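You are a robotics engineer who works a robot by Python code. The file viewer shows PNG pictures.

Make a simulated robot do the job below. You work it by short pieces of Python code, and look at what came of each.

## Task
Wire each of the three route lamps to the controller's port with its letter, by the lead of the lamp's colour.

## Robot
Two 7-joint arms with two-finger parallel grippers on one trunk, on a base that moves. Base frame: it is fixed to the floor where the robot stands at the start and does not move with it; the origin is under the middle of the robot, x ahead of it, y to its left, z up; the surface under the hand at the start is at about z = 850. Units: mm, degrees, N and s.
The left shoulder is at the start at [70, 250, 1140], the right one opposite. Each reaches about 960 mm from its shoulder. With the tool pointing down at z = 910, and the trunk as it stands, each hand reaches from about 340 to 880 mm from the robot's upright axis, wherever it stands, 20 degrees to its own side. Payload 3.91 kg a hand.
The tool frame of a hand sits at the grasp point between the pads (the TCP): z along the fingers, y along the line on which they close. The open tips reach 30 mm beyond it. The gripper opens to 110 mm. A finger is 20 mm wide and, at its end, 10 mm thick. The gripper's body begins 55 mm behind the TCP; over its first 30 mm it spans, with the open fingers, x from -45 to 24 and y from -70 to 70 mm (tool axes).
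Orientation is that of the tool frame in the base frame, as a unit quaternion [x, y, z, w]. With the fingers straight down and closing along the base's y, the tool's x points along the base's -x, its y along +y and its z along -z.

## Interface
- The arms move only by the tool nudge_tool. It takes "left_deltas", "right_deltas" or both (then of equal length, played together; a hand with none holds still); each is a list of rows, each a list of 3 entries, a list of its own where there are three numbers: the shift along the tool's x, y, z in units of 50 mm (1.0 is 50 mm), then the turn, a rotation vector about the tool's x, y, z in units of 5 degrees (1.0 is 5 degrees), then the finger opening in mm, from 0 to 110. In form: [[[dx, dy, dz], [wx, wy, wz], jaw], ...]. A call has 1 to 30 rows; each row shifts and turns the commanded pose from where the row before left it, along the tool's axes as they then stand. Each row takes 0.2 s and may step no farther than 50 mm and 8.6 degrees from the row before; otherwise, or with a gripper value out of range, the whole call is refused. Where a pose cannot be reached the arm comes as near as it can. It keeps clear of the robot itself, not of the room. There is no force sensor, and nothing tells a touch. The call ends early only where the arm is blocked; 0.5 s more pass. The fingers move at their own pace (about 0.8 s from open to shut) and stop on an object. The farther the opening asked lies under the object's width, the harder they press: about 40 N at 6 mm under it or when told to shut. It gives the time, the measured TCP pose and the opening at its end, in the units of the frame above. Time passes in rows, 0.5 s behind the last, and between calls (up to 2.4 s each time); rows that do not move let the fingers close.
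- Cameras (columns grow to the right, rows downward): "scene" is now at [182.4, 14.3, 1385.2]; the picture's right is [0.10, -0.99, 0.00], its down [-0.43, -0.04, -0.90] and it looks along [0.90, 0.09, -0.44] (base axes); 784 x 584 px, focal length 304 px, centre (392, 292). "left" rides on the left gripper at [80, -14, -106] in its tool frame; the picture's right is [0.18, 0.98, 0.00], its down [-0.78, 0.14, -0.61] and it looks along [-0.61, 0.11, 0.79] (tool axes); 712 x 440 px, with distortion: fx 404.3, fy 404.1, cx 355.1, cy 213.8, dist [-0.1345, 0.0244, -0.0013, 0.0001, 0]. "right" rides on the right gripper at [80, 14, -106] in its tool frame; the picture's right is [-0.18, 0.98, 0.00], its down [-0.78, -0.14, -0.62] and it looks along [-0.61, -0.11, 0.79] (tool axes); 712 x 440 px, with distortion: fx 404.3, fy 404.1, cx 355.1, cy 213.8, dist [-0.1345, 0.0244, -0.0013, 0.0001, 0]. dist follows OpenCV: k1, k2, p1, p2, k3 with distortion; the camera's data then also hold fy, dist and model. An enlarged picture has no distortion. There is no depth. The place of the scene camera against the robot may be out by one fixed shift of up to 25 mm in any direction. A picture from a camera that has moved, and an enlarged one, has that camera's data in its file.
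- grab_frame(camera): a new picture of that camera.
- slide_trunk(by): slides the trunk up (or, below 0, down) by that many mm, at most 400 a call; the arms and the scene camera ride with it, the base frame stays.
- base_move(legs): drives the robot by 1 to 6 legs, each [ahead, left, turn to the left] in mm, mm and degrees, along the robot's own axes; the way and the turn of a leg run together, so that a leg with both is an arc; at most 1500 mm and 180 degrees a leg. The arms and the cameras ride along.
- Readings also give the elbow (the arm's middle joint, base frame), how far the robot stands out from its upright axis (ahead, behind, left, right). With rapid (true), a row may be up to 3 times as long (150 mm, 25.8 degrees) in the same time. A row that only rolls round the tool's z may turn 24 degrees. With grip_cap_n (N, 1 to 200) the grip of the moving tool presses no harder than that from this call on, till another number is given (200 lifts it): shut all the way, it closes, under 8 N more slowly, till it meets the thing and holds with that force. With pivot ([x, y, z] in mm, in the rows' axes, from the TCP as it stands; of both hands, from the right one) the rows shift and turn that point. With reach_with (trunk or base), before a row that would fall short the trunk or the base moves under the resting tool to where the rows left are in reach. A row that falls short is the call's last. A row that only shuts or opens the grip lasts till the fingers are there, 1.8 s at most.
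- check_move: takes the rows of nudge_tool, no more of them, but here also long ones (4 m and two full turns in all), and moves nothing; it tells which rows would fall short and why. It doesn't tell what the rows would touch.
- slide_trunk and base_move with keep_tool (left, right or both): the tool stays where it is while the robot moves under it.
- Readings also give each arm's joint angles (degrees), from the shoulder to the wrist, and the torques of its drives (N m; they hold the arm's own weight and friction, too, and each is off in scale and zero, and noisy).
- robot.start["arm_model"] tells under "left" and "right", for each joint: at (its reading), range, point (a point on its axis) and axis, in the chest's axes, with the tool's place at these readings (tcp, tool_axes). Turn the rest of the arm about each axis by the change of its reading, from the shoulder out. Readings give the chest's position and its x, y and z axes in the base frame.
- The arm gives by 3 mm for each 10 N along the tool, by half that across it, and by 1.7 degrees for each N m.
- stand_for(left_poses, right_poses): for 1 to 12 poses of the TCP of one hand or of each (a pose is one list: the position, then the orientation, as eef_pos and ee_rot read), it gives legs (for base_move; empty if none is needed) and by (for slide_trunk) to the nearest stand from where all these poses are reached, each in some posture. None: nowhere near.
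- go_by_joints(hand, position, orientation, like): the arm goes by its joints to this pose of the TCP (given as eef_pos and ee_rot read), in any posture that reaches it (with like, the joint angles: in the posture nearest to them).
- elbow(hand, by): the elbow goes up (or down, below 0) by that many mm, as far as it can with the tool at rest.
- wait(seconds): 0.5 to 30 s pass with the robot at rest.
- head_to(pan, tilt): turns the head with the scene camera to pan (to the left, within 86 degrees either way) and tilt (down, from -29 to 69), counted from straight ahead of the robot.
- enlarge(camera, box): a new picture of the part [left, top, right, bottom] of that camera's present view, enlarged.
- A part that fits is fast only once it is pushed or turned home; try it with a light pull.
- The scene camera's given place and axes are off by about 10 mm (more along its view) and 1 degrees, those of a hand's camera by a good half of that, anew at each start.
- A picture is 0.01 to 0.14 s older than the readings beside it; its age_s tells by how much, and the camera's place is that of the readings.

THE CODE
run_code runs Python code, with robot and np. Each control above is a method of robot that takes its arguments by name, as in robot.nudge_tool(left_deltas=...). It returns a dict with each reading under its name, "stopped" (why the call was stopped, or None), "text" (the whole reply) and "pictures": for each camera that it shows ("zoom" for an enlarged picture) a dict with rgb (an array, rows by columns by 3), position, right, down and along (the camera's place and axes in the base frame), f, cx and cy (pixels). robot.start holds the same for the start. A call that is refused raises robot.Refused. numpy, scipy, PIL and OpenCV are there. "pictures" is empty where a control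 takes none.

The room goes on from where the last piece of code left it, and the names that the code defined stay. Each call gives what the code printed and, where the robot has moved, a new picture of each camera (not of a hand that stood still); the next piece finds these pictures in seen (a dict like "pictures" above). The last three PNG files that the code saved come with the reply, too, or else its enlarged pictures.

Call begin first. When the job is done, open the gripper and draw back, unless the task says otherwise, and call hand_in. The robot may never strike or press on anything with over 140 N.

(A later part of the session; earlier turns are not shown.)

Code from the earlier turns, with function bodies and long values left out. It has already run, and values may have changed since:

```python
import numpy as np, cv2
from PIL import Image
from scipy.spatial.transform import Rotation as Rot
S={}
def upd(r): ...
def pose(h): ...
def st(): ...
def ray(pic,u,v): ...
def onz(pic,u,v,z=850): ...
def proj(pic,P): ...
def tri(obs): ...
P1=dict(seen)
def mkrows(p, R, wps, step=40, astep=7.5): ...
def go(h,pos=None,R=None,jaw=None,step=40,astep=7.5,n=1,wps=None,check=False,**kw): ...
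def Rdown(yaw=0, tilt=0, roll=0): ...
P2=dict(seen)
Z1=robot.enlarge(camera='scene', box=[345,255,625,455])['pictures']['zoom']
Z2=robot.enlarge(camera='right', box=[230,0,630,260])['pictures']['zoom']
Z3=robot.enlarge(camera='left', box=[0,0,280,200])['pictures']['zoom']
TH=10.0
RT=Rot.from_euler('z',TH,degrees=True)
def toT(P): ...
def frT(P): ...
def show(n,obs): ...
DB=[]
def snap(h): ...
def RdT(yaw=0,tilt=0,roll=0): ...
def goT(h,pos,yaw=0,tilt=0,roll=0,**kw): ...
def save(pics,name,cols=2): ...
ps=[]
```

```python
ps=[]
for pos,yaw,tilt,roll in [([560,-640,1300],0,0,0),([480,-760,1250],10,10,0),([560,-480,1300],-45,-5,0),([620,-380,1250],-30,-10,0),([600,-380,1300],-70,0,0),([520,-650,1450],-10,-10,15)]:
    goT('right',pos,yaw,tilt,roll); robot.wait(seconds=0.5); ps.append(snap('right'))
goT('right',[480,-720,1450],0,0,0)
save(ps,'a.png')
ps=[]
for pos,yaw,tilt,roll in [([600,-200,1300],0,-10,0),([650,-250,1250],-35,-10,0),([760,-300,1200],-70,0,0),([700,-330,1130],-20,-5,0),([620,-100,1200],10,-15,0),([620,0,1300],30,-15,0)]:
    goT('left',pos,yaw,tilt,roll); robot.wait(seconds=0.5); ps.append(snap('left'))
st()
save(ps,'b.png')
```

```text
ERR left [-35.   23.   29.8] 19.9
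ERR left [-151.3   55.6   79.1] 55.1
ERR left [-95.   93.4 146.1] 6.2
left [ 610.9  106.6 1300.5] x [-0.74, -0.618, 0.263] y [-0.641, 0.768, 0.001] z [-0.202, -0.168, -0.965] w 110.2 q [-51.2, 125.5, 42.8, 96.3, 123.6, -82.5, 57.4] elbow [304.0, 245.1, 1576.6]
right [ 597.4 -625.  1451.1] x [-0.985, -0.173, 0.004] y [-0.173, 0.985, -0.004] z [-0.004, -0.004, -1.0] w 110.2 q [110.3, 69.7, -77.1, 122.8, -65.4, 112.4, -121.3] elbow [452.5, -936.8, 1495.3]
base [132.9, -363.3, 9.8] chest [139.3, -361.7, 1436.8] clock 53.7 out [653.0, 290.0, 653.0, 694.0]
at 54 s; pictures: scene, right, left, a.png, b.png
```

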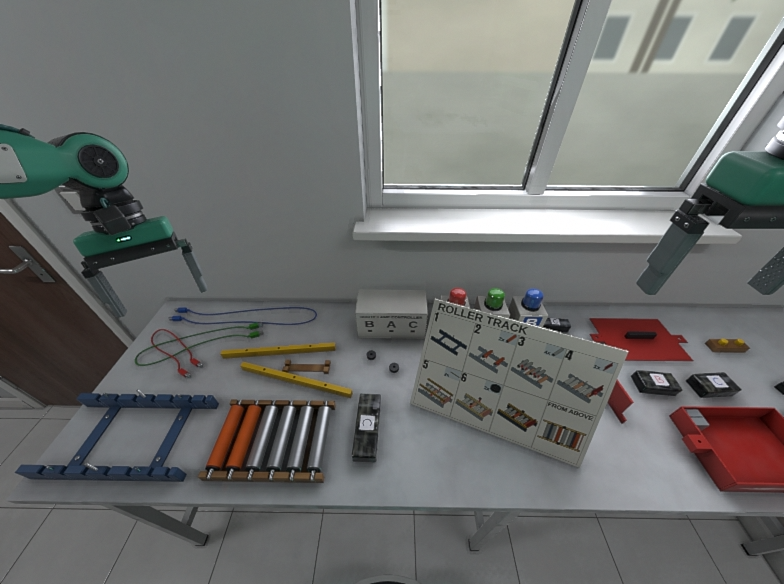

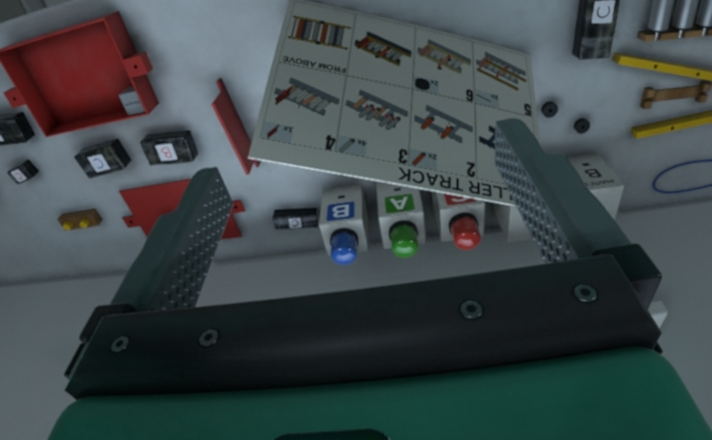

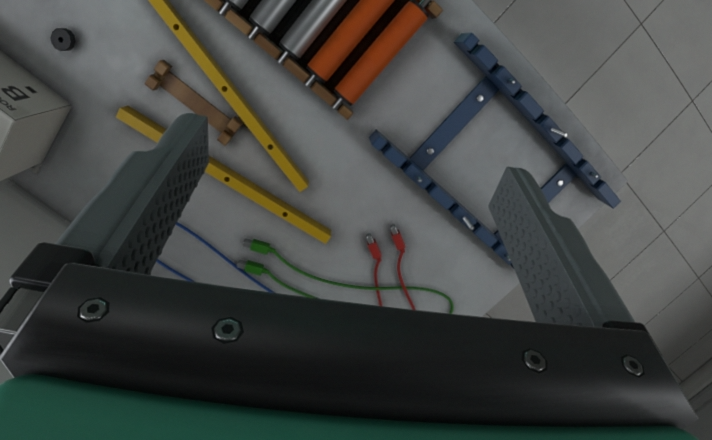

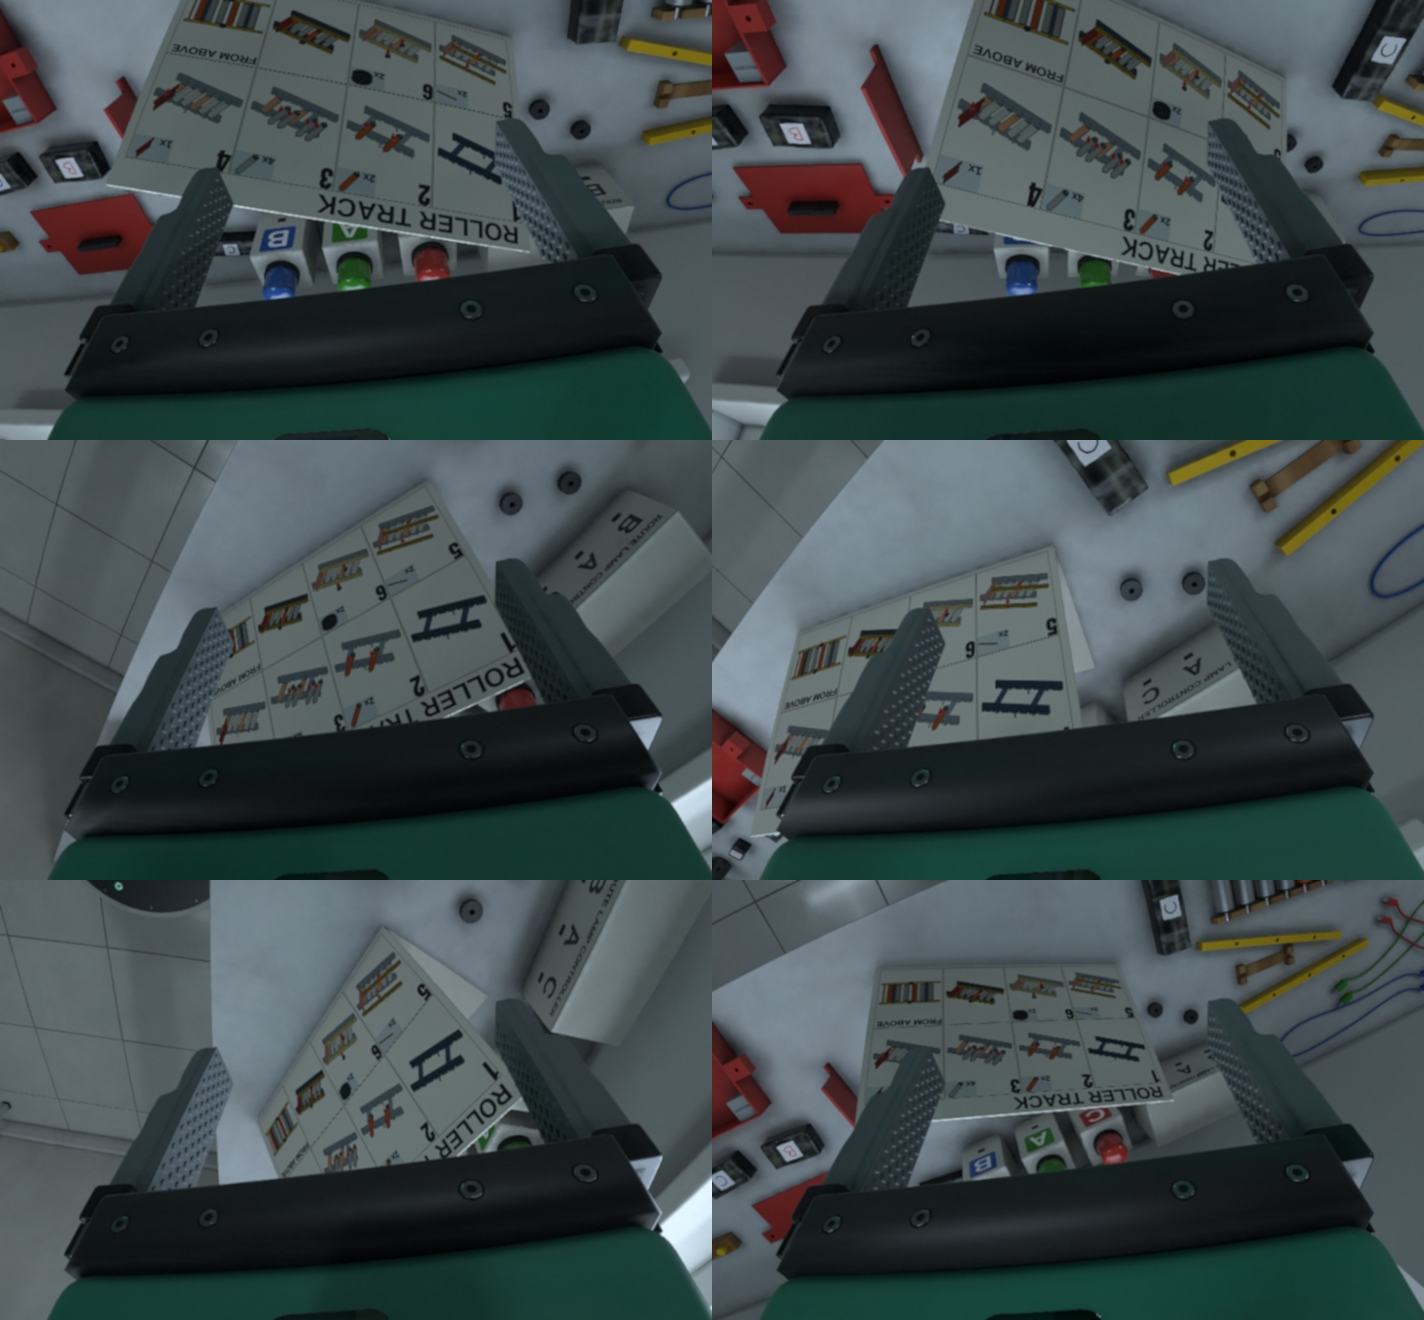

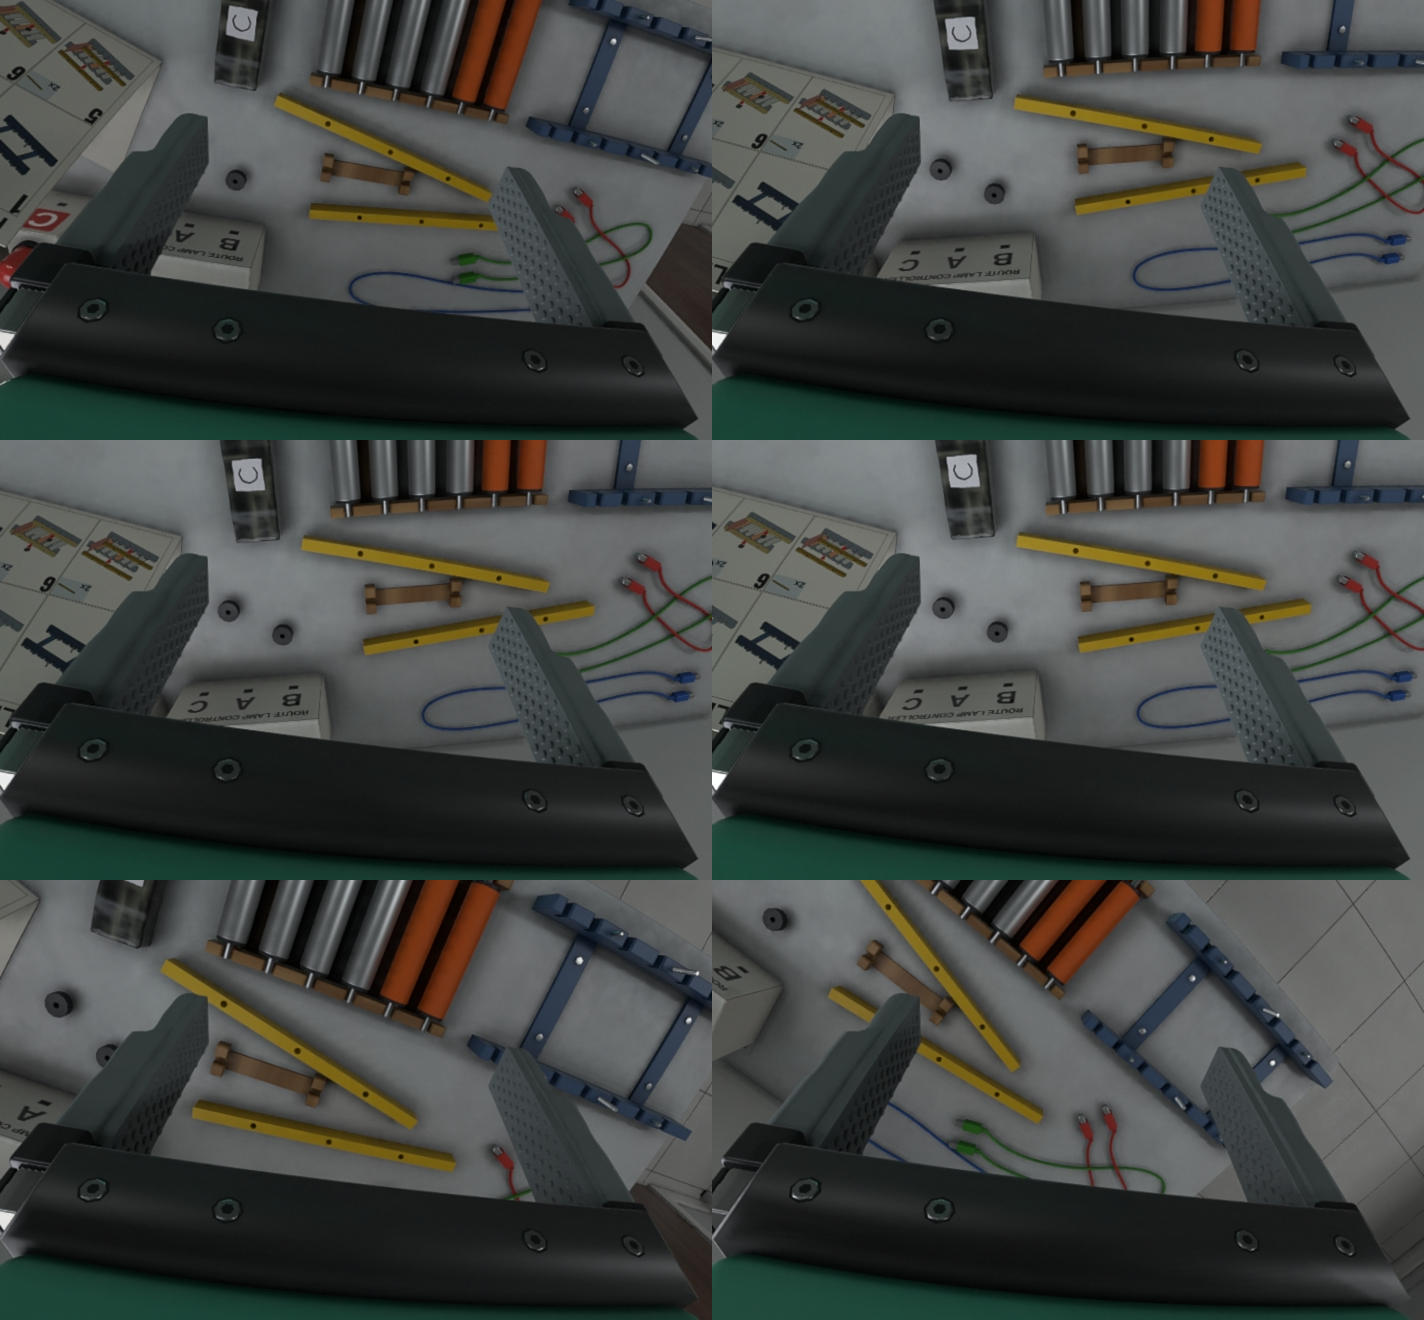

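```python
from scipy.optimize import least_squares
AM=robot.start['arm_model']
def fk_chest(h,q):
    m=AM[h]; R=np.eye(3); t=np.zeros(3); pts=[];axs=[];Ts=[]
    for i in range(7):
        p=np.array(m['point'][i]); a=np.array(m['axis'][i]); a=a/np.linalg.norm(a)
        pts.append(R@p+t); axs.append(R@a)
        Ri=Rot.from_rotvec(a*np.radians(q[i]-m['at'][i])).as_matrix()
        t=R@(p-Ri@p)+t; R=R@Ri
    tcp=R@np.array(m['tcp'])+t
    Rt=R@np.array(m['tool_axes']).T
    return tcp,Rt,np.array(pts),np.array(axs)
def chest():
    return np.array(S['chest position'],float),np.array(S['chest axes'],float).T
def fk(h,q,ch=None):
    c,C=chest() if ch is None else ch
    tcp,Rt,pts,axs=fk_chest(h,q)
    return C@tcp+c,C@Rt,pts@C.T+c,axs@C.T
for h in('left','right'):
    t,Rt,pts,axs=fk(h,S[h+'_joint angles']); p,R=pose(h)
    print(h,t-p,np.degrees((Rot.from_matrix(Rt).inv()*R).magnitude()),pts[3],S[h+'_elbow'])
    print(fk_chest(h,[0]*7))
def ik(h,pos,R,q0,ch=None,w=0.02):
    lo=np.array(AM[h]['range'])[:,0]+2;hi=np.array(AM[h]['range'])[:,1]-2
    q0=np.clip(q0,lo+.01,hi-.01)
    Rm=R.as_matrix()
    def f(q):
        t,Rt,_,_=fk(h,q,ch)
        return np.r_[t-pos,np.degrees(Rot.from_matrix(Rm.T@Rt).as_rotvec())*5,w*(q-q0)]
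    s=least_squares(f,q0,bounds=(lo,hi),max_nfev=60)
    return s.x,np.linalg.norm(s.fun[:6])
def margin(h,q):
    r=np.array(AM[h]['range']); return min((q-r[:,0]).min(),(r[:,1]-q).min())
rng=np.random.default_rng(0)
def allik(h,pos,R,n=25,ch=None):
    r=np.array(AM[h]['range']);out=[]
    for i in range(n):
        q,e=ik(h,pos,R,rng.uniform(r[:,0],r[:,1]),ch,w=0.005)
        if e<1: out.append(q)
    return sorted(out,key=lambda q:-margin(h,q))
for q in allik('left',frT([700,-250,1200]),RdT(0,0)):
    print(q,round(margin('left',q)),toT(fk('left',q)[2][3]))
```

```text
left [-2.1 -2.3  4. ] 0.274841177151944 [ 303.1  241.6 1578.9] [304.0, 245.1, 1576.6]
(array([  69.4,  249.8, -959.1]), array([[-1.,  0.,  0.],
       [ 0.,  1.,  0.],
       [-0.,  0., -1.]]), array([[  65.9,  173.1,    0.8],
       [  65.9,  248.7,    0.9],
       [  66.3,  248.8, -119. ],
       [  87.4,  249.1, -399. ],
       [  67.8,  249.3, -517.5],
       [  68.8,  249.6, -769.1],
       [  68.9,  249.6, -824.1]]), array([[ 0., -1., -0.],
       [ 1.,  0.,  0.],
       [-0., -0.,  1.],
       [-0., -1., -0.],
       [-0., -0.,  1.],
       [-0., -1., -0.],
       [-0., -0.,  1.]]))
right [-3.2 -2.1  1.9] 0.20935375311321094 [ 453.9 -936.  1495.3] [452.5, -936.8, 1495.3]
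(array([  69.3, -250.3, -959.6]), array([[-1.,  0.,  0.],
       [ 0.,  1.,  0.],
       [-0.,  0., -1.]]), array([[  65.9, -175.7,    0.4],
       [  65.9, -251.3,    0.3],
       [  66.3, -251.2, -119.7],
       [  87.3, -250.9, -399.6],
       [  67.7, -250.7, -518. ],
       [  68.7, -250.5, -769.6],
       [  68.8, -250.4, -824.6]]), array([[ 0., -1., -0.],
       [-1.,  0., -0.],
       [ 0.,  0., -1.],
       [ 0., -1., -0.],
       [ 0.,  0., -1.],
       [ 0., -1., -0.],
       [ 0.,  0., -1.]]))
[  99.6   28.8 -111.1   90.   -81.1   73.7 -121.5] 36 [ 497.1   43.3 1490.9]
[  83.8   31.1  -88.1   90.   -95.2   88.6 -121. ] 26 [ 492.2   56.7 1400.6]
[  76.8   30.4  -78.    90.  -101.4   95.1 -122. ] 20 [ 488.    52.6 1360.8]
[  67.3   27.5  -63.9   89.9   69.4 -104.2   55.4] 11 [ 479.9   35.9 1305.9]
[  65.    26.4  -60.3   89.9   66.8 -106.6   54.4] 8 [ 477.4   29.5 1292.1]
[  58.9   22.5  -50.5   89.9   58.8 -113.    50.9] 2 [ 469.4    6.6 1254.9]
[  58.9   22.5  -50.5   89.9   58.8 -113.    50.9] 2 [ 469.4    6.6 1254.9]
[ 119.8   13.8 -145.    89.9  129.2  -50.    46.7] 2 [ 488.5  -48.5 1618. ]
at 54 s; pictures: none, as the robot has not moved
```

```python
K0=np.array([[404.3,0,355.1],[0,404.1,213.8],[0,0,1.]]);D0=np.array([-0.1345,0.0244,-0.0013,0.0001,0])
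def camR(pic): return np.array([pic['right'],pic['down'],pic['along']]).T
for d in DB[:3]+DB[-2:]:
    print(d['h'],d['R'].inv().apply(d['pic']['position']-d['p']),np.round(d['R'].as_matrix().T@camR(d['pic']),4).tolist())
MASK={}
m=np.full((440,712),255,np.uint8)
cv2.fillPoly(m,[np.array([[30,440],[60,380],[85,300],[155,210],[195,160],[225,160],[240,200],[208,298],[535,255],[490,165],[490,112],[525,112],[575,160],[635,238],[668,270],[712,420],[712,440]])],0); MASK['right']=m
m=np.full((440,712),255,np.uint8)
cv2.fillPoly(m,[np.array([[0,440],[0,280],[35,238],[55,236],[125,148],[178,106],[215,110],[215,165],[160,270],[525,310],[483,205],[500,160],[530,162],[580,220],[640,318],[665,335],[712,420],[712,440]])],0); MASK['left']=m
sift=cv2.SIFT_create(nfeatures=3000,contrastThreshold=0.015)
def feats(d):
    if 'kp' in d: return
    g=cv2.cvtColor(d['pic']['rgb'],cv2.COLOR_RGB2GRAY)
    g=cv2.resize(g,None,fx=2,fy=2,interpolation=cv2.INTER_CUBIC)
    g=cv2.normalize(g,None,0,255,cv2.NORM_MINMAX)
    kp,de=sift.detectAndCompute(g,cv2.resize(MASK[d['h']],None,fx=2,fy=2,interpolation=cv2.INTER_NEAREST))
    uv=(np.array([k.pt for k in kp])-0.25+0.5)/2   # continuous coords, pixel centre at +0.5
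    d['kp']=uv; d['de']=np.sqrt(de/de.sum(1,keepdims=True))
    d['n']=cv2.undistortPointsIter(uv[:,None,:],K0,D0,None,None,(3,100,1e-9))[:,0]
def pairs(ids):
    out=[];bf=cv2.BFMatcher()
    for a in ids:
        for b in ids:
            if b<=a: continue
            A,B=DB[a],DB[b]
            if np.linalg.norm(A['pic']['position']-B['pic']['position'])<25: continue
            ms=bf.knnMatch(A['de'],B['de'],k=2)
            ms=[m for m,n in ms if m.distance<0.72*n.distance]
            for m in ms:
                da=camR(A['pic'])@np.r_[A['n'][m.queryIdx],1];db=camR(B['pic'])@np.r_[B['n'][m.trainIdx],1]
                oa,ob=A['pic']['position'],B['pic']['position']
                s=np.linalg.lstsq(np.c_[da,-db],ob-oa,rcond=None)[0]
                Pa,Pb=oa+s[0]*da,ob+s[1]*db
                if s.min()>80 and np.linalg.norm(Pa-Pb)<20 and 780<Pa[2]<1250: out.append((a,m.queryIdx,b,m.trainIdx))
    return out
for d in DB: feats(d)
print([len(d['kp']) for d in DB])
PR=pairs(range(len(DB))); print(len(PR))
```

```text
right [  78.4   15.5 -107.6] [[-0.1806, -0.776, -0.6044], [0.9836, -0.1424, -0.1112], [0.0002, -0.6145, 0.789]]
right [  79.3   15.9 -107.1] [[-0.1803, -0.7765, -0.6039], [0.9836, -0.1413, -0.1119], [0.0015, -0.6142, 0.7892]]
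right [  80.6   17.5 -106.9] [[-0.179, -0.7754, -0.6055], [0.9838, -0.1408, -0.1105], [0.0005, -0.6156, 0.788]]
left [  79.5  -14.6 -105.8] [[0.1767, -0.7766, -0.6046], [0.9843, 0.1384, 0.1099], [-0.0017, -0.6145, 0.7889]]
left [  79.4  -15.4 -106.2] [[0.1801, -0.7757, -0.6048], [0.9836, 0.1411, 0.1119], [-0.0014, -0.615, 0.7885]]
[1385, 1183, 1094, 806, 1590, 1512, 1021, 937, 878, 1446, 1413, 1237, 1197, 1289, 925, 989]
8099
at 54 s; pictures: none, as the robot has not moved
```

```python
r=robot.grab_frame(camera='left'); print(r.keys()); print(r['text'])
for i in range(4):
    r=upd(robot.wait(seconds=0.5)); pic=robot.grab_frame(camera='left')['pictures']['left']; p,R=pose('left')
    print(p,S['left_ee_rot'],pic['position'],R.inv().apply(pic['position']-p),S['robot x, y, heading'],S['chest position'])
```

```text
dict_keys(['stopped', 'text', 'taken', 'pictures'])
taken
[ 611.   106.2 1300.6] [-0.338, 0.932, -0.045, -0.125] [ 583.3   63.6 1424. ] [  79.3  -14.9 -106.3] [132.9, -363.3, 9.8] [139.6, -361.9, 1436.8]
[ 610.9  106.2 1300.6] [-0.338, 0.932, -0.045, -0.125] [ 583.2   63.6 1424. ] [  79.3  -14.9 -106.3] [132.9, -363.3, 9.8] [139.5, -361.9, 1436.8]
[ 610.9  106.2 1300.6] [-0.338, 0.932, -0.045, -0.125] [ 583.3   63.6 1424. ] [  79.3  -14.9 -106.3] [132.9, -363.3, 9.8] [139.5, -361.8, 1436.8]
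[ 610.9  106.2 1300.6] [-0.338, 0.932, -0.045, -0.125] [ 583.3   63.6 1424. ] [  79.3  -14.9 -106.3] [132.9, -363.3, 9.8] [139.5, -361.8, 1436.8]
at 56 s; pictures: scene
```

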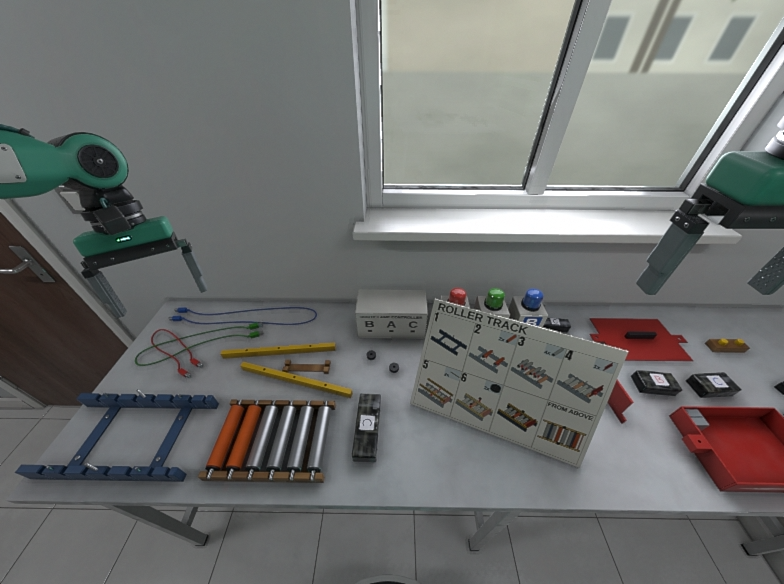

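```python
def buildarr(PR):
    a=np.array([p[0] for p in PR]);b=np.array([p[2] for p in PR])
    na=np.array([np.r_[DB[p[0]]['n'][p[1]],1] for p in PR]);nb=np.array([np.r_[DB[p[2]]['n'][p[3]],1] for p in PR])
    return a,b,na,nb
def fitcal(PR,perview=False,x0=None,sp=0.5,sr=0.05):
    a,b,na,nb=buildarr(PR)
    N=len(DB)
    R0=np.array([camR(d['pic']) for d in DB]);o0=np.array([d['pic']['position'] for d in DB])
    hi=np.array([0 if d['h']=='left' else 1 for d in DB])
    def res(x,raw=False):
        c=x[:12].reshape(2,6)[hi].copy()
        if perview: c=c+x[12:].reshape(N,6)
        R=R0@Rot.from_rotvec(np.radians(c[:,3:])).as_matrix(); o=o0+np.einsum('nij,nj->ni',R0,c[:,:3])
        da=np.einsum('nij,nj->ni',R[a],na);db=np.einsum('nij,nj->ni',R[b],nb)
        t=o[b]-o[a]
        e=np.einsum('ni,ni->n',t,np.cross(da,db))
        ga=np.einsum('nji,nj->ni',R[a],np.cross(db,t))[:,:2];gb=np.einsum('nji,nj->ni',R[b],np.cross(t,da))[:,:2]
        r=404*e/np.sqrt((ga**2).sum(1)+(gb**2).sum(1))
        if raw: return r
        pr=[x[:12]/np.array([6,6,6,.6,.6,.6]*2)*0.4]
        if perview: pr.append((x[12:].reshape(N,6)/np.array([sp]*3+[sr]*3)).ravel()*0.4)
        rr=np.sign(r)*np.sqrt(0.25*np.log1p(r*r/0.25))
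        return np.r_[rr,np.concatenate(pr)]
    x=np.zeros(12+(6*N if perview else 0))
    if x0 is not None: x[:12]=x0[:12]
    else:
        x=least_squares(lambda x:res(x,True),x,loss='soft_l1',f_scale=1).x
    s=least_squares(res,x)
    r=res(s.x,True)
    print('median abs',np.median(abs(r)),'before',np.median(abs(res(0*x,True))),'inl',(abs(r)<1).mean())
    cov=np.linalg.inv(s.jac.T@s.jac)*0.16
    print(np.round(s.x[:12],2).tolist(),'sd',np.round(np.sqrt(np.diag(cov))[:12],2).tolist())
    return s.x,r
x1,r1=fitcal(PR)
x2,r2=fitcal(PR,True,x1)
print(np.round(x2[12:].reshape(-1,6),2).tolist())
```

```text
median abs 0.47450654347947563 before 0.7349862194531087 inl 0.822570687739227
[3.12, -5.36, 10.75, -0.25, -0.41, -0.5, 1.92, -6.84, -2.48, -0.81, -0.37, 0.01] sd [0.25, 0.22, 0.23, 0.02, 0.03, 0.01, 0.14, 0.15, 0.13, 0.01, 0.01, 0.01]
median abs 0.15589611967963607 before 0.7349862194531087 inl 0.920237066304482
[-2.18, 0.96, 2.58, 0.0, 0.36, -0.25, -0.84, 0.82, -6.2, -0.38, -0.03, 0.11] sd [0.73, 0.72, 1.15, 0.05, 0.06, 0.05, 0.54, 0.6, 1.12, 0.04, 0.04, 0.05]
[[-0.61, -0.9, 0.43, -0.04, -0.11, -0.03], [-0.13, -0.03, 0.09, 0.02, 0.08, -0.03], [0.05, -0.1, 0.36, 0.06, 0.02, 0.0], [0.62, 0.52, -0.36, 0.01, -0.01, -0.02], [0.06, -0.03, -0.11, -0.01, 0.01, 0.11], [0.18, 0.36, 0.37, -0.04, -0.01, -0.08], [-0.08, -0.6, 0.07, 0.03, 0.0, -0.03], [-0.21, -0.2, -0.4, 0.03, -0.04, 0.04], [0.48, 0.16, 0.11, -0.03, 0.04, 0.0], [-0.38, 0.81, -0.62, -0.03, 0.03, 0.04], [-0.25, 0.77, -0.25, -0.03, -0.06, 0.07], [0.29, 0.22, 0.08, -0.03, -0.03, -0.04], [-0.2, 0.01, 0.39, 0.02, 0.03, -0.06], [-0.01, -0.36, -0.79, -0.0, 0.04, 0.01], [0.45, -0.48, 0.09, 0.06, 0.01, 0.02], [-0.29, -0.15, 0.49, -0.01, 0.03, 0.01]]
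at 56 s; pictures: none, as the robot has not moved
```

```python
CAL={'left':x2[:6].copy(),'right':x2[6:12].copy()}
def fix(pic,h):
    if h not in CAL: return pic
    c=CAL[h]; R0=camR(pic); R=R0@Rot.from_rotvec(np.radians(c[3:])).as_matrix()
    q=dict(pic); q['position']=pic['position']+R0@c[:3]; q['right'],q['down'],q['along']=R.T
    return q
def snap(h,store=True):
    upd(robot.wait(seconds=0.5))
    pic=robot.grab_frame(camera=h)['pictures'][h]
    if h!='scene' and store:
        p,R=pose(h); DB.append(dict(h=h,pic=pic,p=p,R=R))
    return fix(pic,h)
def zoom(h,box):
    z=robot.enlarge(camera=h,box=[int(round(b)) for b in box])['pictures']['zoom']
    return fix(z,h)
for q in allik('left',frT([600,-50,1300]),RdT(0,0),40):
    print(q,round(margin('left',q)),toT(fk('left',q)[2][3]))
print(Z2.keys(),Z2['f'],Z2['cx'],Z2['cy'],Z2['along'],P2['right']['along'])
```

```text
[ 122.9   58.8 -123.5  111.1  -76.1   80.1 -133.7] 23 [ 333.7  201.  1549. ]
[ 91.8  62.6 -84.2 111.1  93.5 -96.6  48.9] 18 [ 343.3  213.6 1446.3]
[ 88.3  62.4 -79.9 111.1  92.5 -98.3  49. ] 17 [ 344.7  212.9 1435.6]
[  84.9   62.1  -75.6  111.1   91.4 -100.1   49. ] 15 [ 346.1  211.8 1424.9]
[ 131.3   55.1 -135.1  111.1  108.2  -74.    44.5] 12 [ 332.1  187.1 1586.2]
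[  68.7   58.3  -54.7  111.1  -94.5  109.6 -131.2] 5 [ 354.8  199.4 1367.4]
[-32.6 144.6  15.7 111.1 129.3 -52.5  31.5] 2 [ 335.    94.4 1705. ]
[ 137.8   50.3 -145.   111.1  -67.    67.8 -137.9] 2 [ 331.2  167.9 1622.7]
[-32.4 145.   15.3 111.1 129.8 -52.2  31.2] 2 [ 335.2   92.3 1706.6]
[ -32.4  145.    15.3  111.1  -50.2   52.2 -148.8] 2 [ 335.1   92.3 1706.6]
[  64.1   56.3  -48.4  111.1   83.3 -113.    48.4] 2 [ 358.5  192.1 1347.5]
[  64.1   56.3  -48.4  111.1   83.3 -113.    48.4] 2 [ 358.5  192.1 1347.5]
[  64.1   56.3  -48.4  111.1   83.3 -113.    48.4] 2 [ 358.5  192.1 1347.5]
dict_keys(['position', 'right', 'down', 'along', 'f', 'cx', 'cy', 'age_s', 'rgb']) 623.0 221.8 365.8 [ 0.6 -0.  -0.8] [ 0.6 -0.  -0.8]
at 56 s; pictures: none, as the robot has not moved
```

```python
def gbj(h,pos,R,like):
    r=upd(robot.go_by_joints(hand=h,position=[float(x) for x in pos],orientation=R.as_quat().tolist(),like=[float(x) for x in like])); return r
gbj('left',frT([600,-50,1330]),RdT(0,0),[110,60,-105,111,100,-87,47])
st()
```

```text
left [ 599.3   51.6 1329.8] x [-0.985, -0.175, 0.004] y [-0.175, 0.985, -0.002] z [-0.004, -0.002, -1.0] w 110.2 q [109.2, 62.1, -100.3, 110.8, 100.7, -93.0, 48.5] elbow [292.6, 268.5, 1498.3]
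right [ 598.  -625.3 1450.8] x [-0.985, -0.173, 0.004] y [-0.173, 0.985, -0.004] z [-0.004, -0.004, -1.0] w 110.2 q [111.7, 69.7, -78.6, 122.6, -65.1, 112.1, -121.5] elbow [452.1, -934.4, 1496.7]
base [132.9, -363.3, 9.8] chest [139.4, -361.1, 1434.4] clock 63.2 out [585.0, 290.0, 671.0, 694.0]
at 63 s; pictures: scene, left
```

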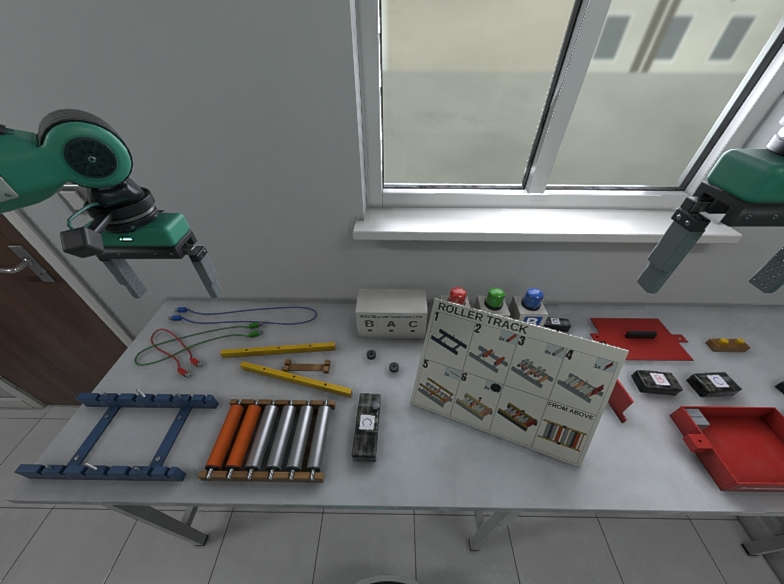

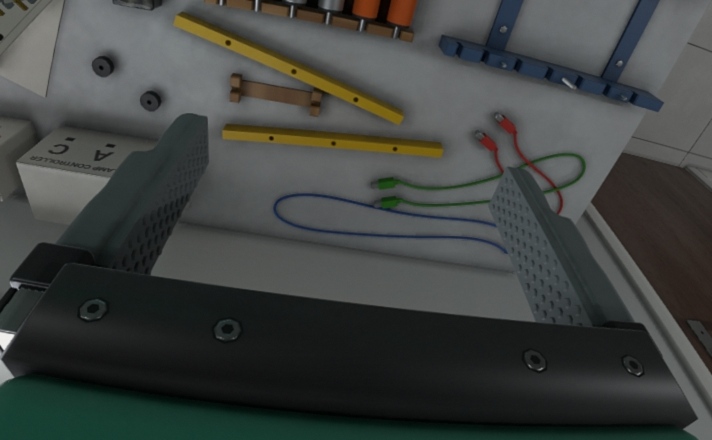

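```python
r=upd(robot.slide_trunk(by=-140))
goT('left',[650,-280,1150],0,10)
goT('left',[720,-300,1000],-10,25)
A1=snap('left'); st()
c=proj(A1,frT([865,-380,900])); print(c)
ZA1=zoom('left',[c[0]-130,c[1]-80,c[0]+130,c[1]+80])
```

```text
ERR left [ 0.4 -3.7 -2. ] 0.4
ERR left [-1.9  0.9  2.7] 0.2
left [ 760.5 -169.2 1002.1] x [-0.907, -0.002, -0.422] y [-0.002, 1.0, 0.002] z [0.422, 0.002, -0.907] w 110.2 q [90.9, 28.1, -109.1, 98.5, 62.9, -61.1, 71.2] elbow [488.9, 126.9, 1293.3]
right [ 598.  -626.3 1310.7] x [-0.985, -0.173, 0.004] y [-0.173, 0.985, -0.004] z [-0.004, -0.004, -1.0] w 110.2 q [110.8, 69.7, -77.6, 122.7, -65.3, 112.3, -121.4] elbow [452.3, -935.9, 1353.6]
base [132.9, -363.3, 9.8] chest [138.1, -363.8, 1295.6] clock 69.7 out [682.0, 290.0, 499.0, 696.0]
[261.9 174.1]
at 70 s; pictures: scene, right, left, 090_zoom.png
```

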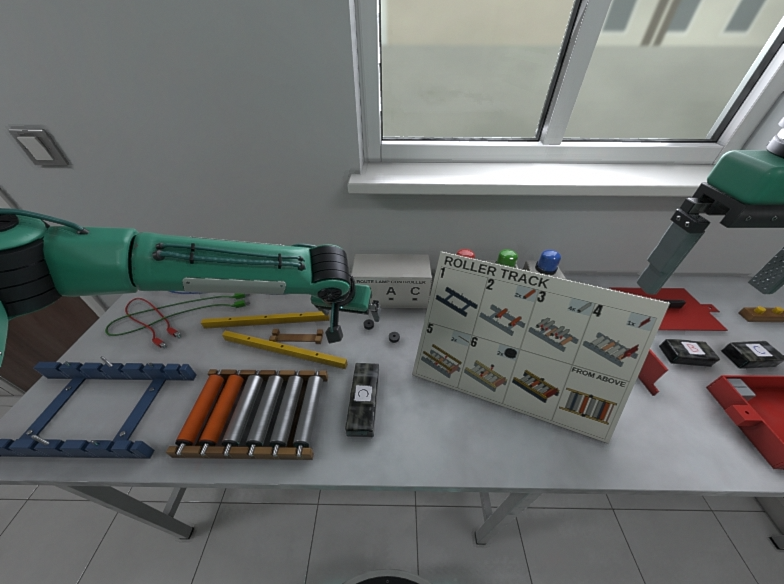

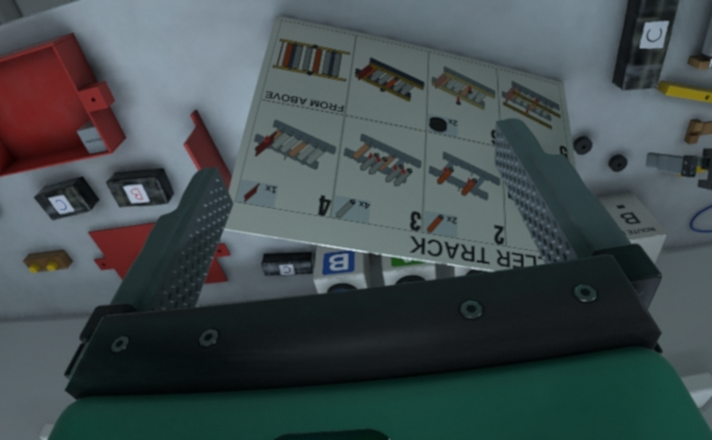

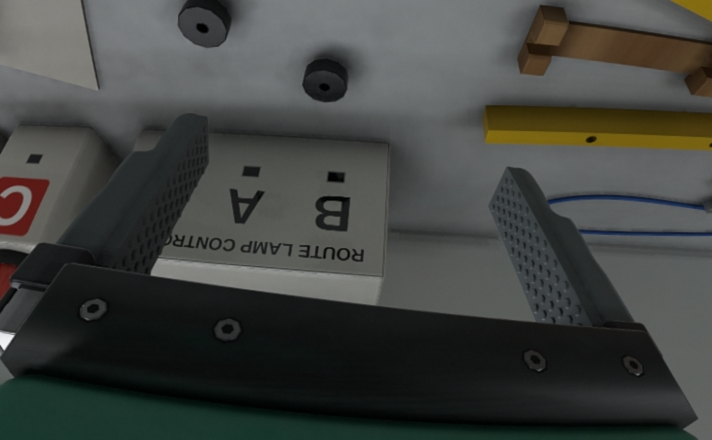

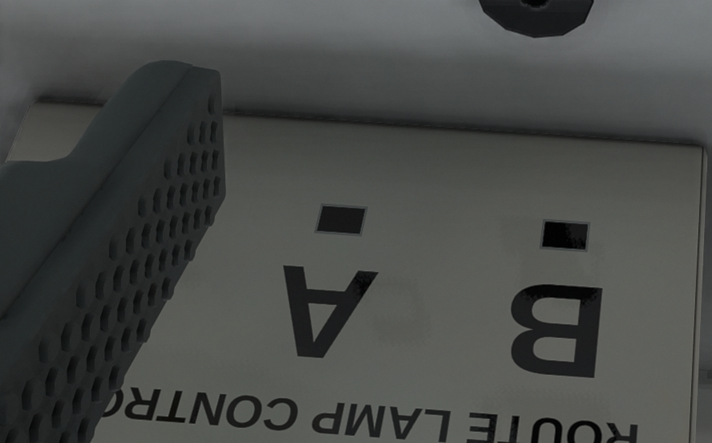

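```python
def bright(pic,g=1.0):
    a=pic['rgb'].astype(float) if isinstance(pic,dict) else pic.astype(float)
    a=a/np.percentile(a,99.5)
    return (np.clip(a,0,1)**g*255).astype(np.uint8)
def zoomat(h,pic,P,w=120):
    c=proj(pic,P); hh=w*440/712
    x0=np.clip(c[0]-w/2,0,712-w);y0=np.clip(c[1]-hh/2,0,440-hh)
    return zoom(h,[x0,y0,x0+w,y0+hh])
goT('left',[790,-330,950],0,30)
A2=snap('left')
ZA2=zoomat('left',A2,frT([865,-318,900]),120)
ZA2b=zoomat('left',A2,frT([865,-350,915]),330)
goT('left',[760,-340,1030],-20,20)
goT('left',[790,-370,1050],-65,20)
A3=snap('left'); st()
ZA3=zoomat('left',A3,frT([860,-650,930]),330)
save([bright(ZA2),bright(ZA2b),bright(A3),bright(ZA3)],'a.png')
```

```text
left [ 844.6 -227.5 1048.6] x [-0.539, 0.77, -0.341] y [0.819, 0.574, 0.002] z [0.197, -0.278, -0.94] w 110.2 q [87.6, 18.0, -96.3, 71.4, 94.2, -63.0, -12.6] elbow [523.1, 65.2, 1278.0]
right [ 597.9 -626.4 1310.7] x [-0.985, -0.173, 0.004] y [-0.173, 0.985, -0.004] z [-0.004, -0.004, -1.0] w 110.2 q [110.6, 69.7, -77.3, 122.8, -65.3, 112.4, -121.3] elbow [452.6, -933.6, 1353.5]
base [132.9, -363.3, 9.8] chest [139.8, -364.0, 1295.6] clock 75.3 out [791.0, 290.0, 430.0, 696.0]
at 75 s; pictures: scene, left, a.png
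```

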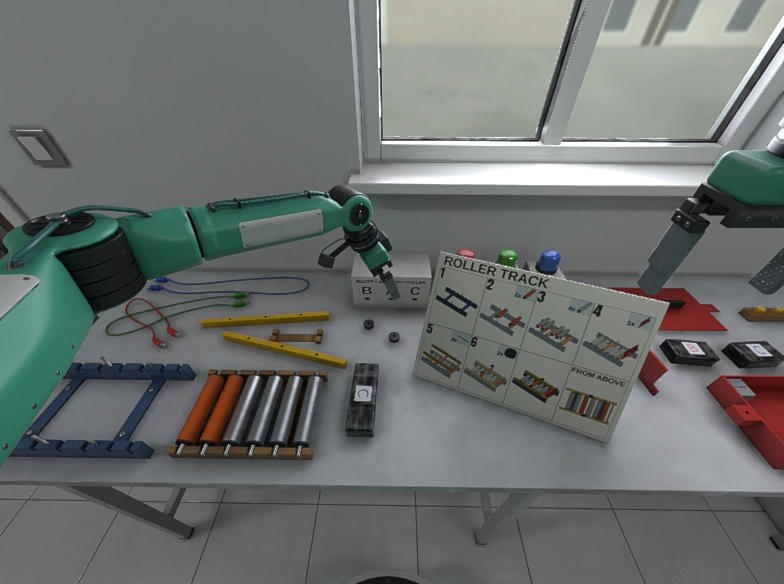

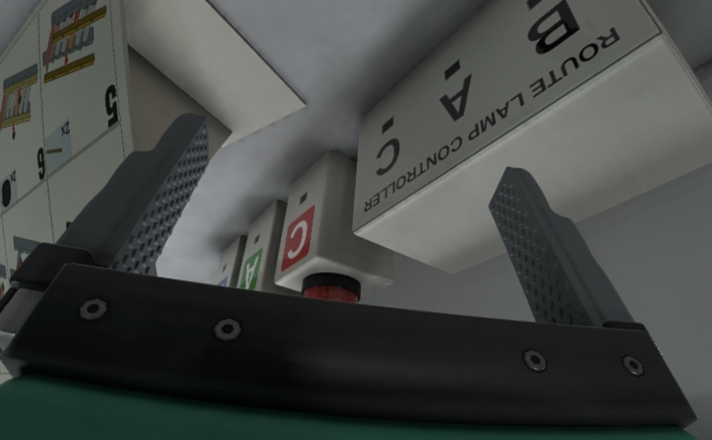

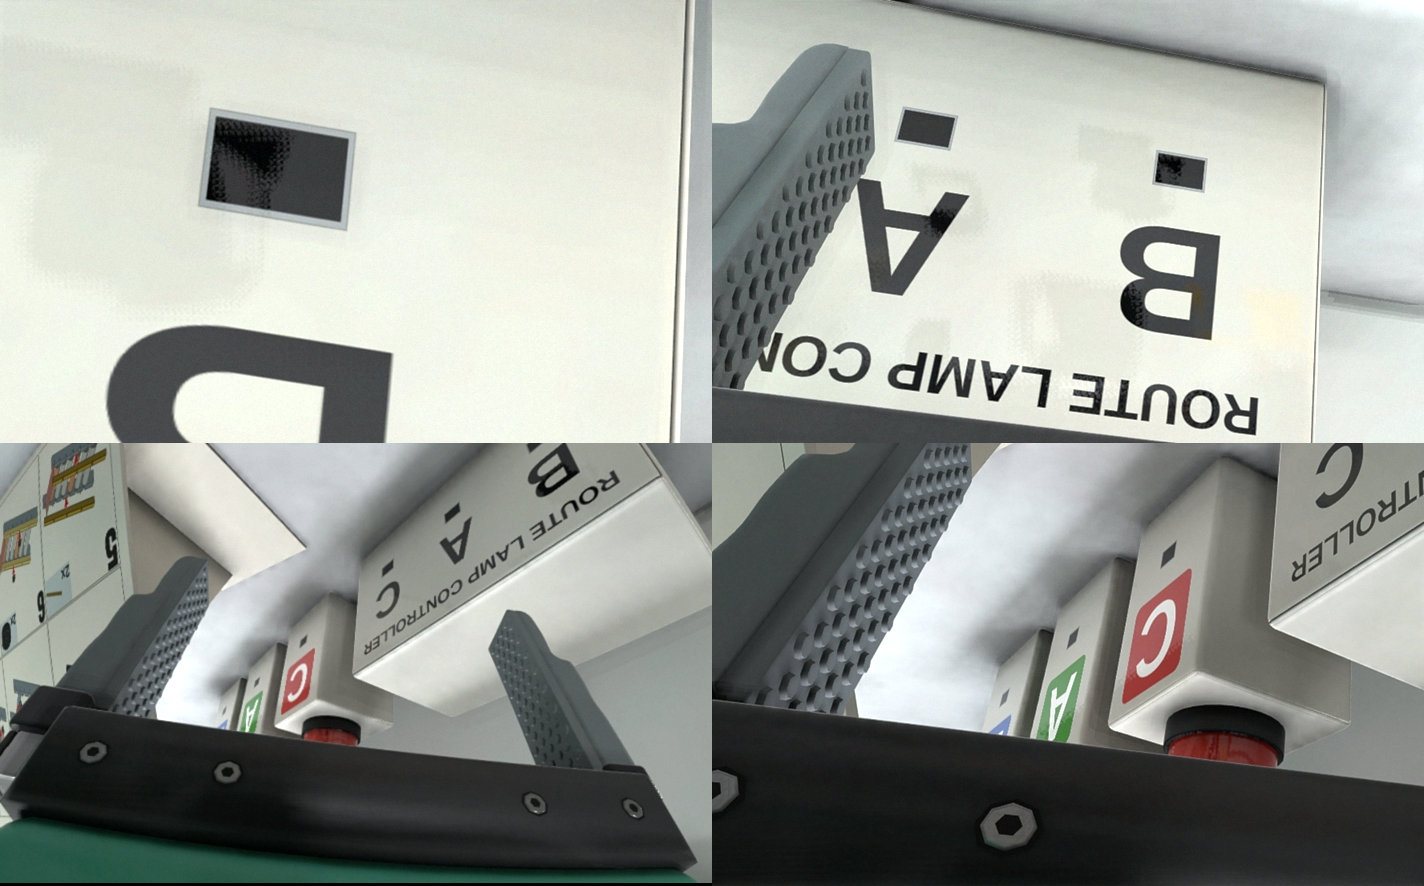

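```python
goT('left',[790,-350,1130],-65,10)
goT('left',[830,-400,1160],-80,-5)
A4=snap('left')
goT('left',[830,-400,1250],-80,-10)
goT('left',[820,-520,1250],-80,-20)
A5=snap('left'); st()
save([bright(A4),bright(A5)],'a.png',1)
```

```text
ERR left [ -9.2 111.4   0. ] 9.3
left [ 888.7 -258.4 1250. ] x [-0.341, 0.922, 0.185] y [0.938, 0.347, -0.003] z [-0.067, 0.173, -0.983] w 110.2 q [101.9, -21.1, -98.8, 5.2, 95.4, -106.1, -54.9] elbow [540.4, -201.8, 1374.3]
right [ 599.  -626.5 1310.6] x [-0.985, -0.173, 0.004] y [-0.173, 0.985, -0.004] z [-0.004, -0.004, -1.0] w 110.2 q [110.3, 69.7, -77.5, 123.1, -65.6, 112.0, -121.1] elbow [450.7, -934.2, 1360.8]
base [132.9, -363.3, 9.8] chest [139.3, -364.5, 1300.4] clock 80.5 out [835.0, 290.0, 324.0, 697.0]
at 81 s; pictures: scene, left, a.png
```

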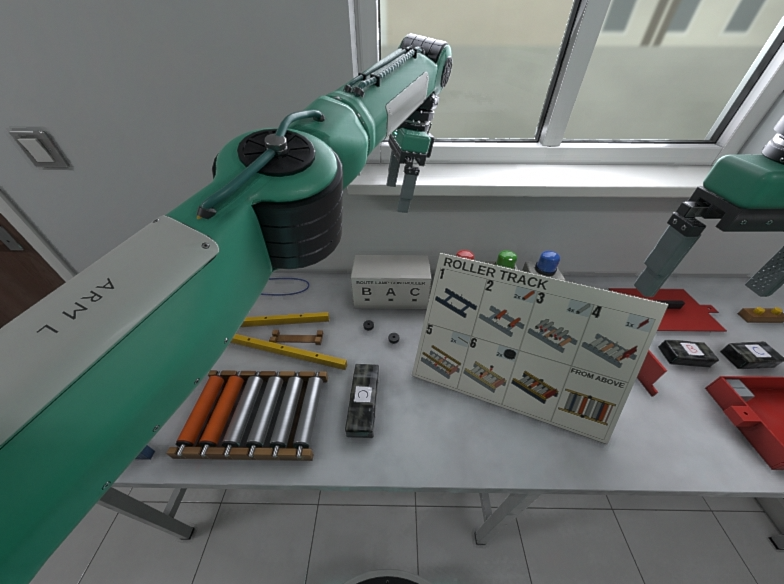

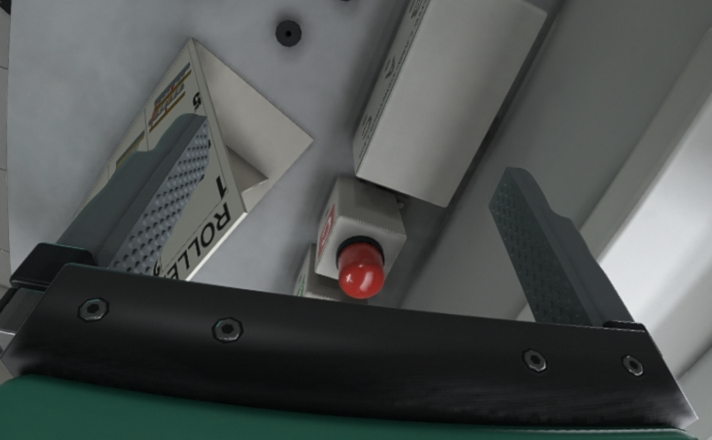

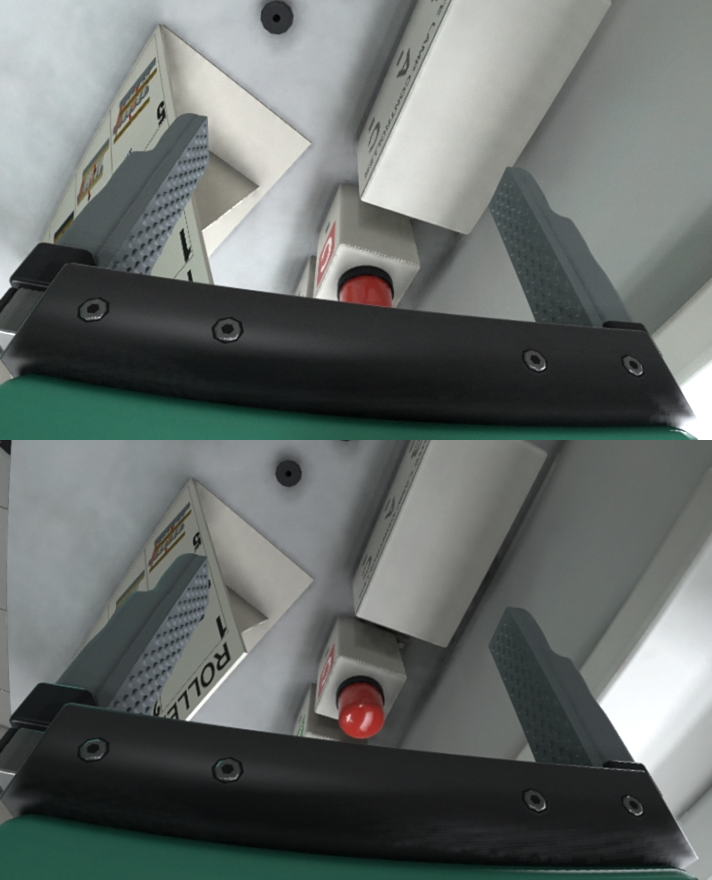

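```python
goT('left',[680,-200,1250],-20,0)
for d in DB: feats(d)
PR=pairs(range(len(DB))); print(len(PR),len(DB))
x1,r1=fitcal(PR,False,x2)
x2,r2=fitcal(PR,True,x2,sp=0.5,sr=0.06)
CAL={'left':x2[:6].copy(),'right':x2[6:12].copy()}
def V(i):
    d=DB[i]; c=CAL[d['h']]+(x2[12+6*i:18+6*i] if 18+6*i<=len(x2) else 0)
    pic=d['pic'];R0=camR(pic); R=R0@Rot.from_rotvec(np.radians(c[3:])).as_matrix()
    q=dict(pic); q['position']=pic['position']+R0@c[:3]; q['right'],q['down'],q['along']=R.T
    return q
def rez(z,i):
    v=V(i); q=dict(z)
    for k in('position','right','down','along'): q[k]=v[k]
    return q
a1,a2,a3,a4,a5=[V(i) for i in range(16,21)]
za1=rez(ZA1,16);za2=rez(ZA2,17);za2b=rez(ZA2b,17);za3=rez(ZA3,18)
show('ctlB',[(za1,565.5,235),(za2,277.5,169)])
show('ctlA',[(za1,341.5,220),(za2b,926.5-712,128.5),(a3,452,70)])
show('ctlC',[(a3,387,125),(V(6+2),547,990-880)])
show('foot corner',[(a1,100,89),(a3,306,104),(a4,311,143),(a5,314,140)])
show('board BL',[(a4,161,25),(a5,193,38),(V(7),1053-712,546-440)])
show('rib foot',[(a3,233,132),(a4,259,187),(a5,268,179)])
show('board TL',[(a5,246,212),(V(2),449,581-440),(V(4),531,251)])
show('board TR',[(V(0),196,133),(V(1),866-712,110),(V(2),44,667-440),(V(4),107,184)])
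show('board BR',[(V(1),979-712,11),(V(9),877-712,965-880)])
show('lampC port',[(za3,1169-712,552-443),(a1,34.5,159),(V(2),388,641-440)])
show('lampA port',[(za3,1073-712,637-443),(V(0),388,203),(V(3),1099-712,649-440)])
show('lampB port',[(za3,1005-712,695-443),(V(0),322,214),(V(3),1022-712,639-440)])
show('lampC top front L',[(a3,306,253),(a4,340,245),(a5,336,217)])
show('ctl top front R',[(a3,353,234),(a4,362,201),(a5,355,175)])
show('ctl top back R',[(a3,453,274),(a4,467,235),(a5,446,207)])
show('red dome',[(a5,361,277),(V(2),423,704-440),(V(0),466,258)])
```

```text
ERR left [-3.4  2.  -0.3] 0.3
8656 21
median abs 0.5020988049679471 before 0.7793707289729538 inl 0.8125
[-0.84, -4.68, 8.93, -0.23, 0.04, -0.38, 1.59, -6.79, -2.7, -0.81, -0.33, 0.04] sd [0.14, 0.17, 0.12, 0.01, 0.01, 0.01, 0.12, 0.14, 0.11, 0.01, 0.01, 0.01]
median abs 0.1606554931081239 before 0.7793707289729538 inl 0.910235674676525
[-1.98, 0.27, 5.16, 0.03, 0.22, -0.24, -0.39, 0.03, -4.47, -0.39, -0.08, 0.11] sd [0.44, 0.51, 0.52, 0.04, 0.05, 0.05, 0.43, 0.5, 0.63, 0.04, 0.04, 0.05]
ctlB T [ 876.3 -324.2  889.9] base [ 919.3 -167.1  889.9] res [0.1 0.1]
ctlA T [ 874.1 -392.3  890.7] base [ 928.9 -234.5  890.7] res [0.1 0.1 0. ]
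ctlC T [ 897.5 -483.9  863.7] base [ 967.9 -320.7  863.7] res [7.2 7.2]
foot corner T [ 825.2 -515.6  851.2] base [ 902.2 -364.4  851.2] res [0.8 0.3 0.5 0.6]
board BL T [ 648.2 -443.6  853.5] base [ 715.4 -324.3  853.5] res [0.  0.5 0.5]
rib foot T [ 783.7 -588.2  853.6] base [ 874.  -443.2  853.6] res [1.2 0.6 0.8]
board TL T [ 786.4 -498.5 1115. ] base [ 861.  -354.4 1115. ] res [0.3 0.7 0.9]
board TR T [ 627.6 -885.9 1115.8] base [ 771.9 -763.4 1115.8] res [0.3 0.6 0.6 0.5]
board BR T [ 485.2 -826.7  844.2] base [ 621.4 -729.9  844.2] res [1.5 1.5]
lampC port T [ 855.8 -586.8  895.5] base [ 944.7 -429.3  895.5] res [12.   7.8 19.5]
lampA port T [ 863.2 -704.6  889.2] base [ 972.4 -544.   889.2] res [5.8 3.5 4.1]
lampB port T [ 866.2 -822.5  887.7] base [ 995.9 -659.5  887.7] res [1.7 2.2 0.6]
lampC top front L T [ 870.7 -557.2  965.6] base [ 954.2 -397.6  965.6] res [4.7 3.8 1. ]
ctl top front R T [ 873.9 -500.4  970.6] base [ 947.5 -341.   970.6] res [0.3 1.2 1.3]
ctl top back R T [ 980.2 -501.5  970.4] base [1052.4 -323.7  970.4] res [0.9 1.1 0.2]
red dome T [ 909.8 -591.9 1011.4] base [ 998.7 -424.9 1011.4] res [3.3 4.7 1.8]
at 83 s; pictures: scene, left
```

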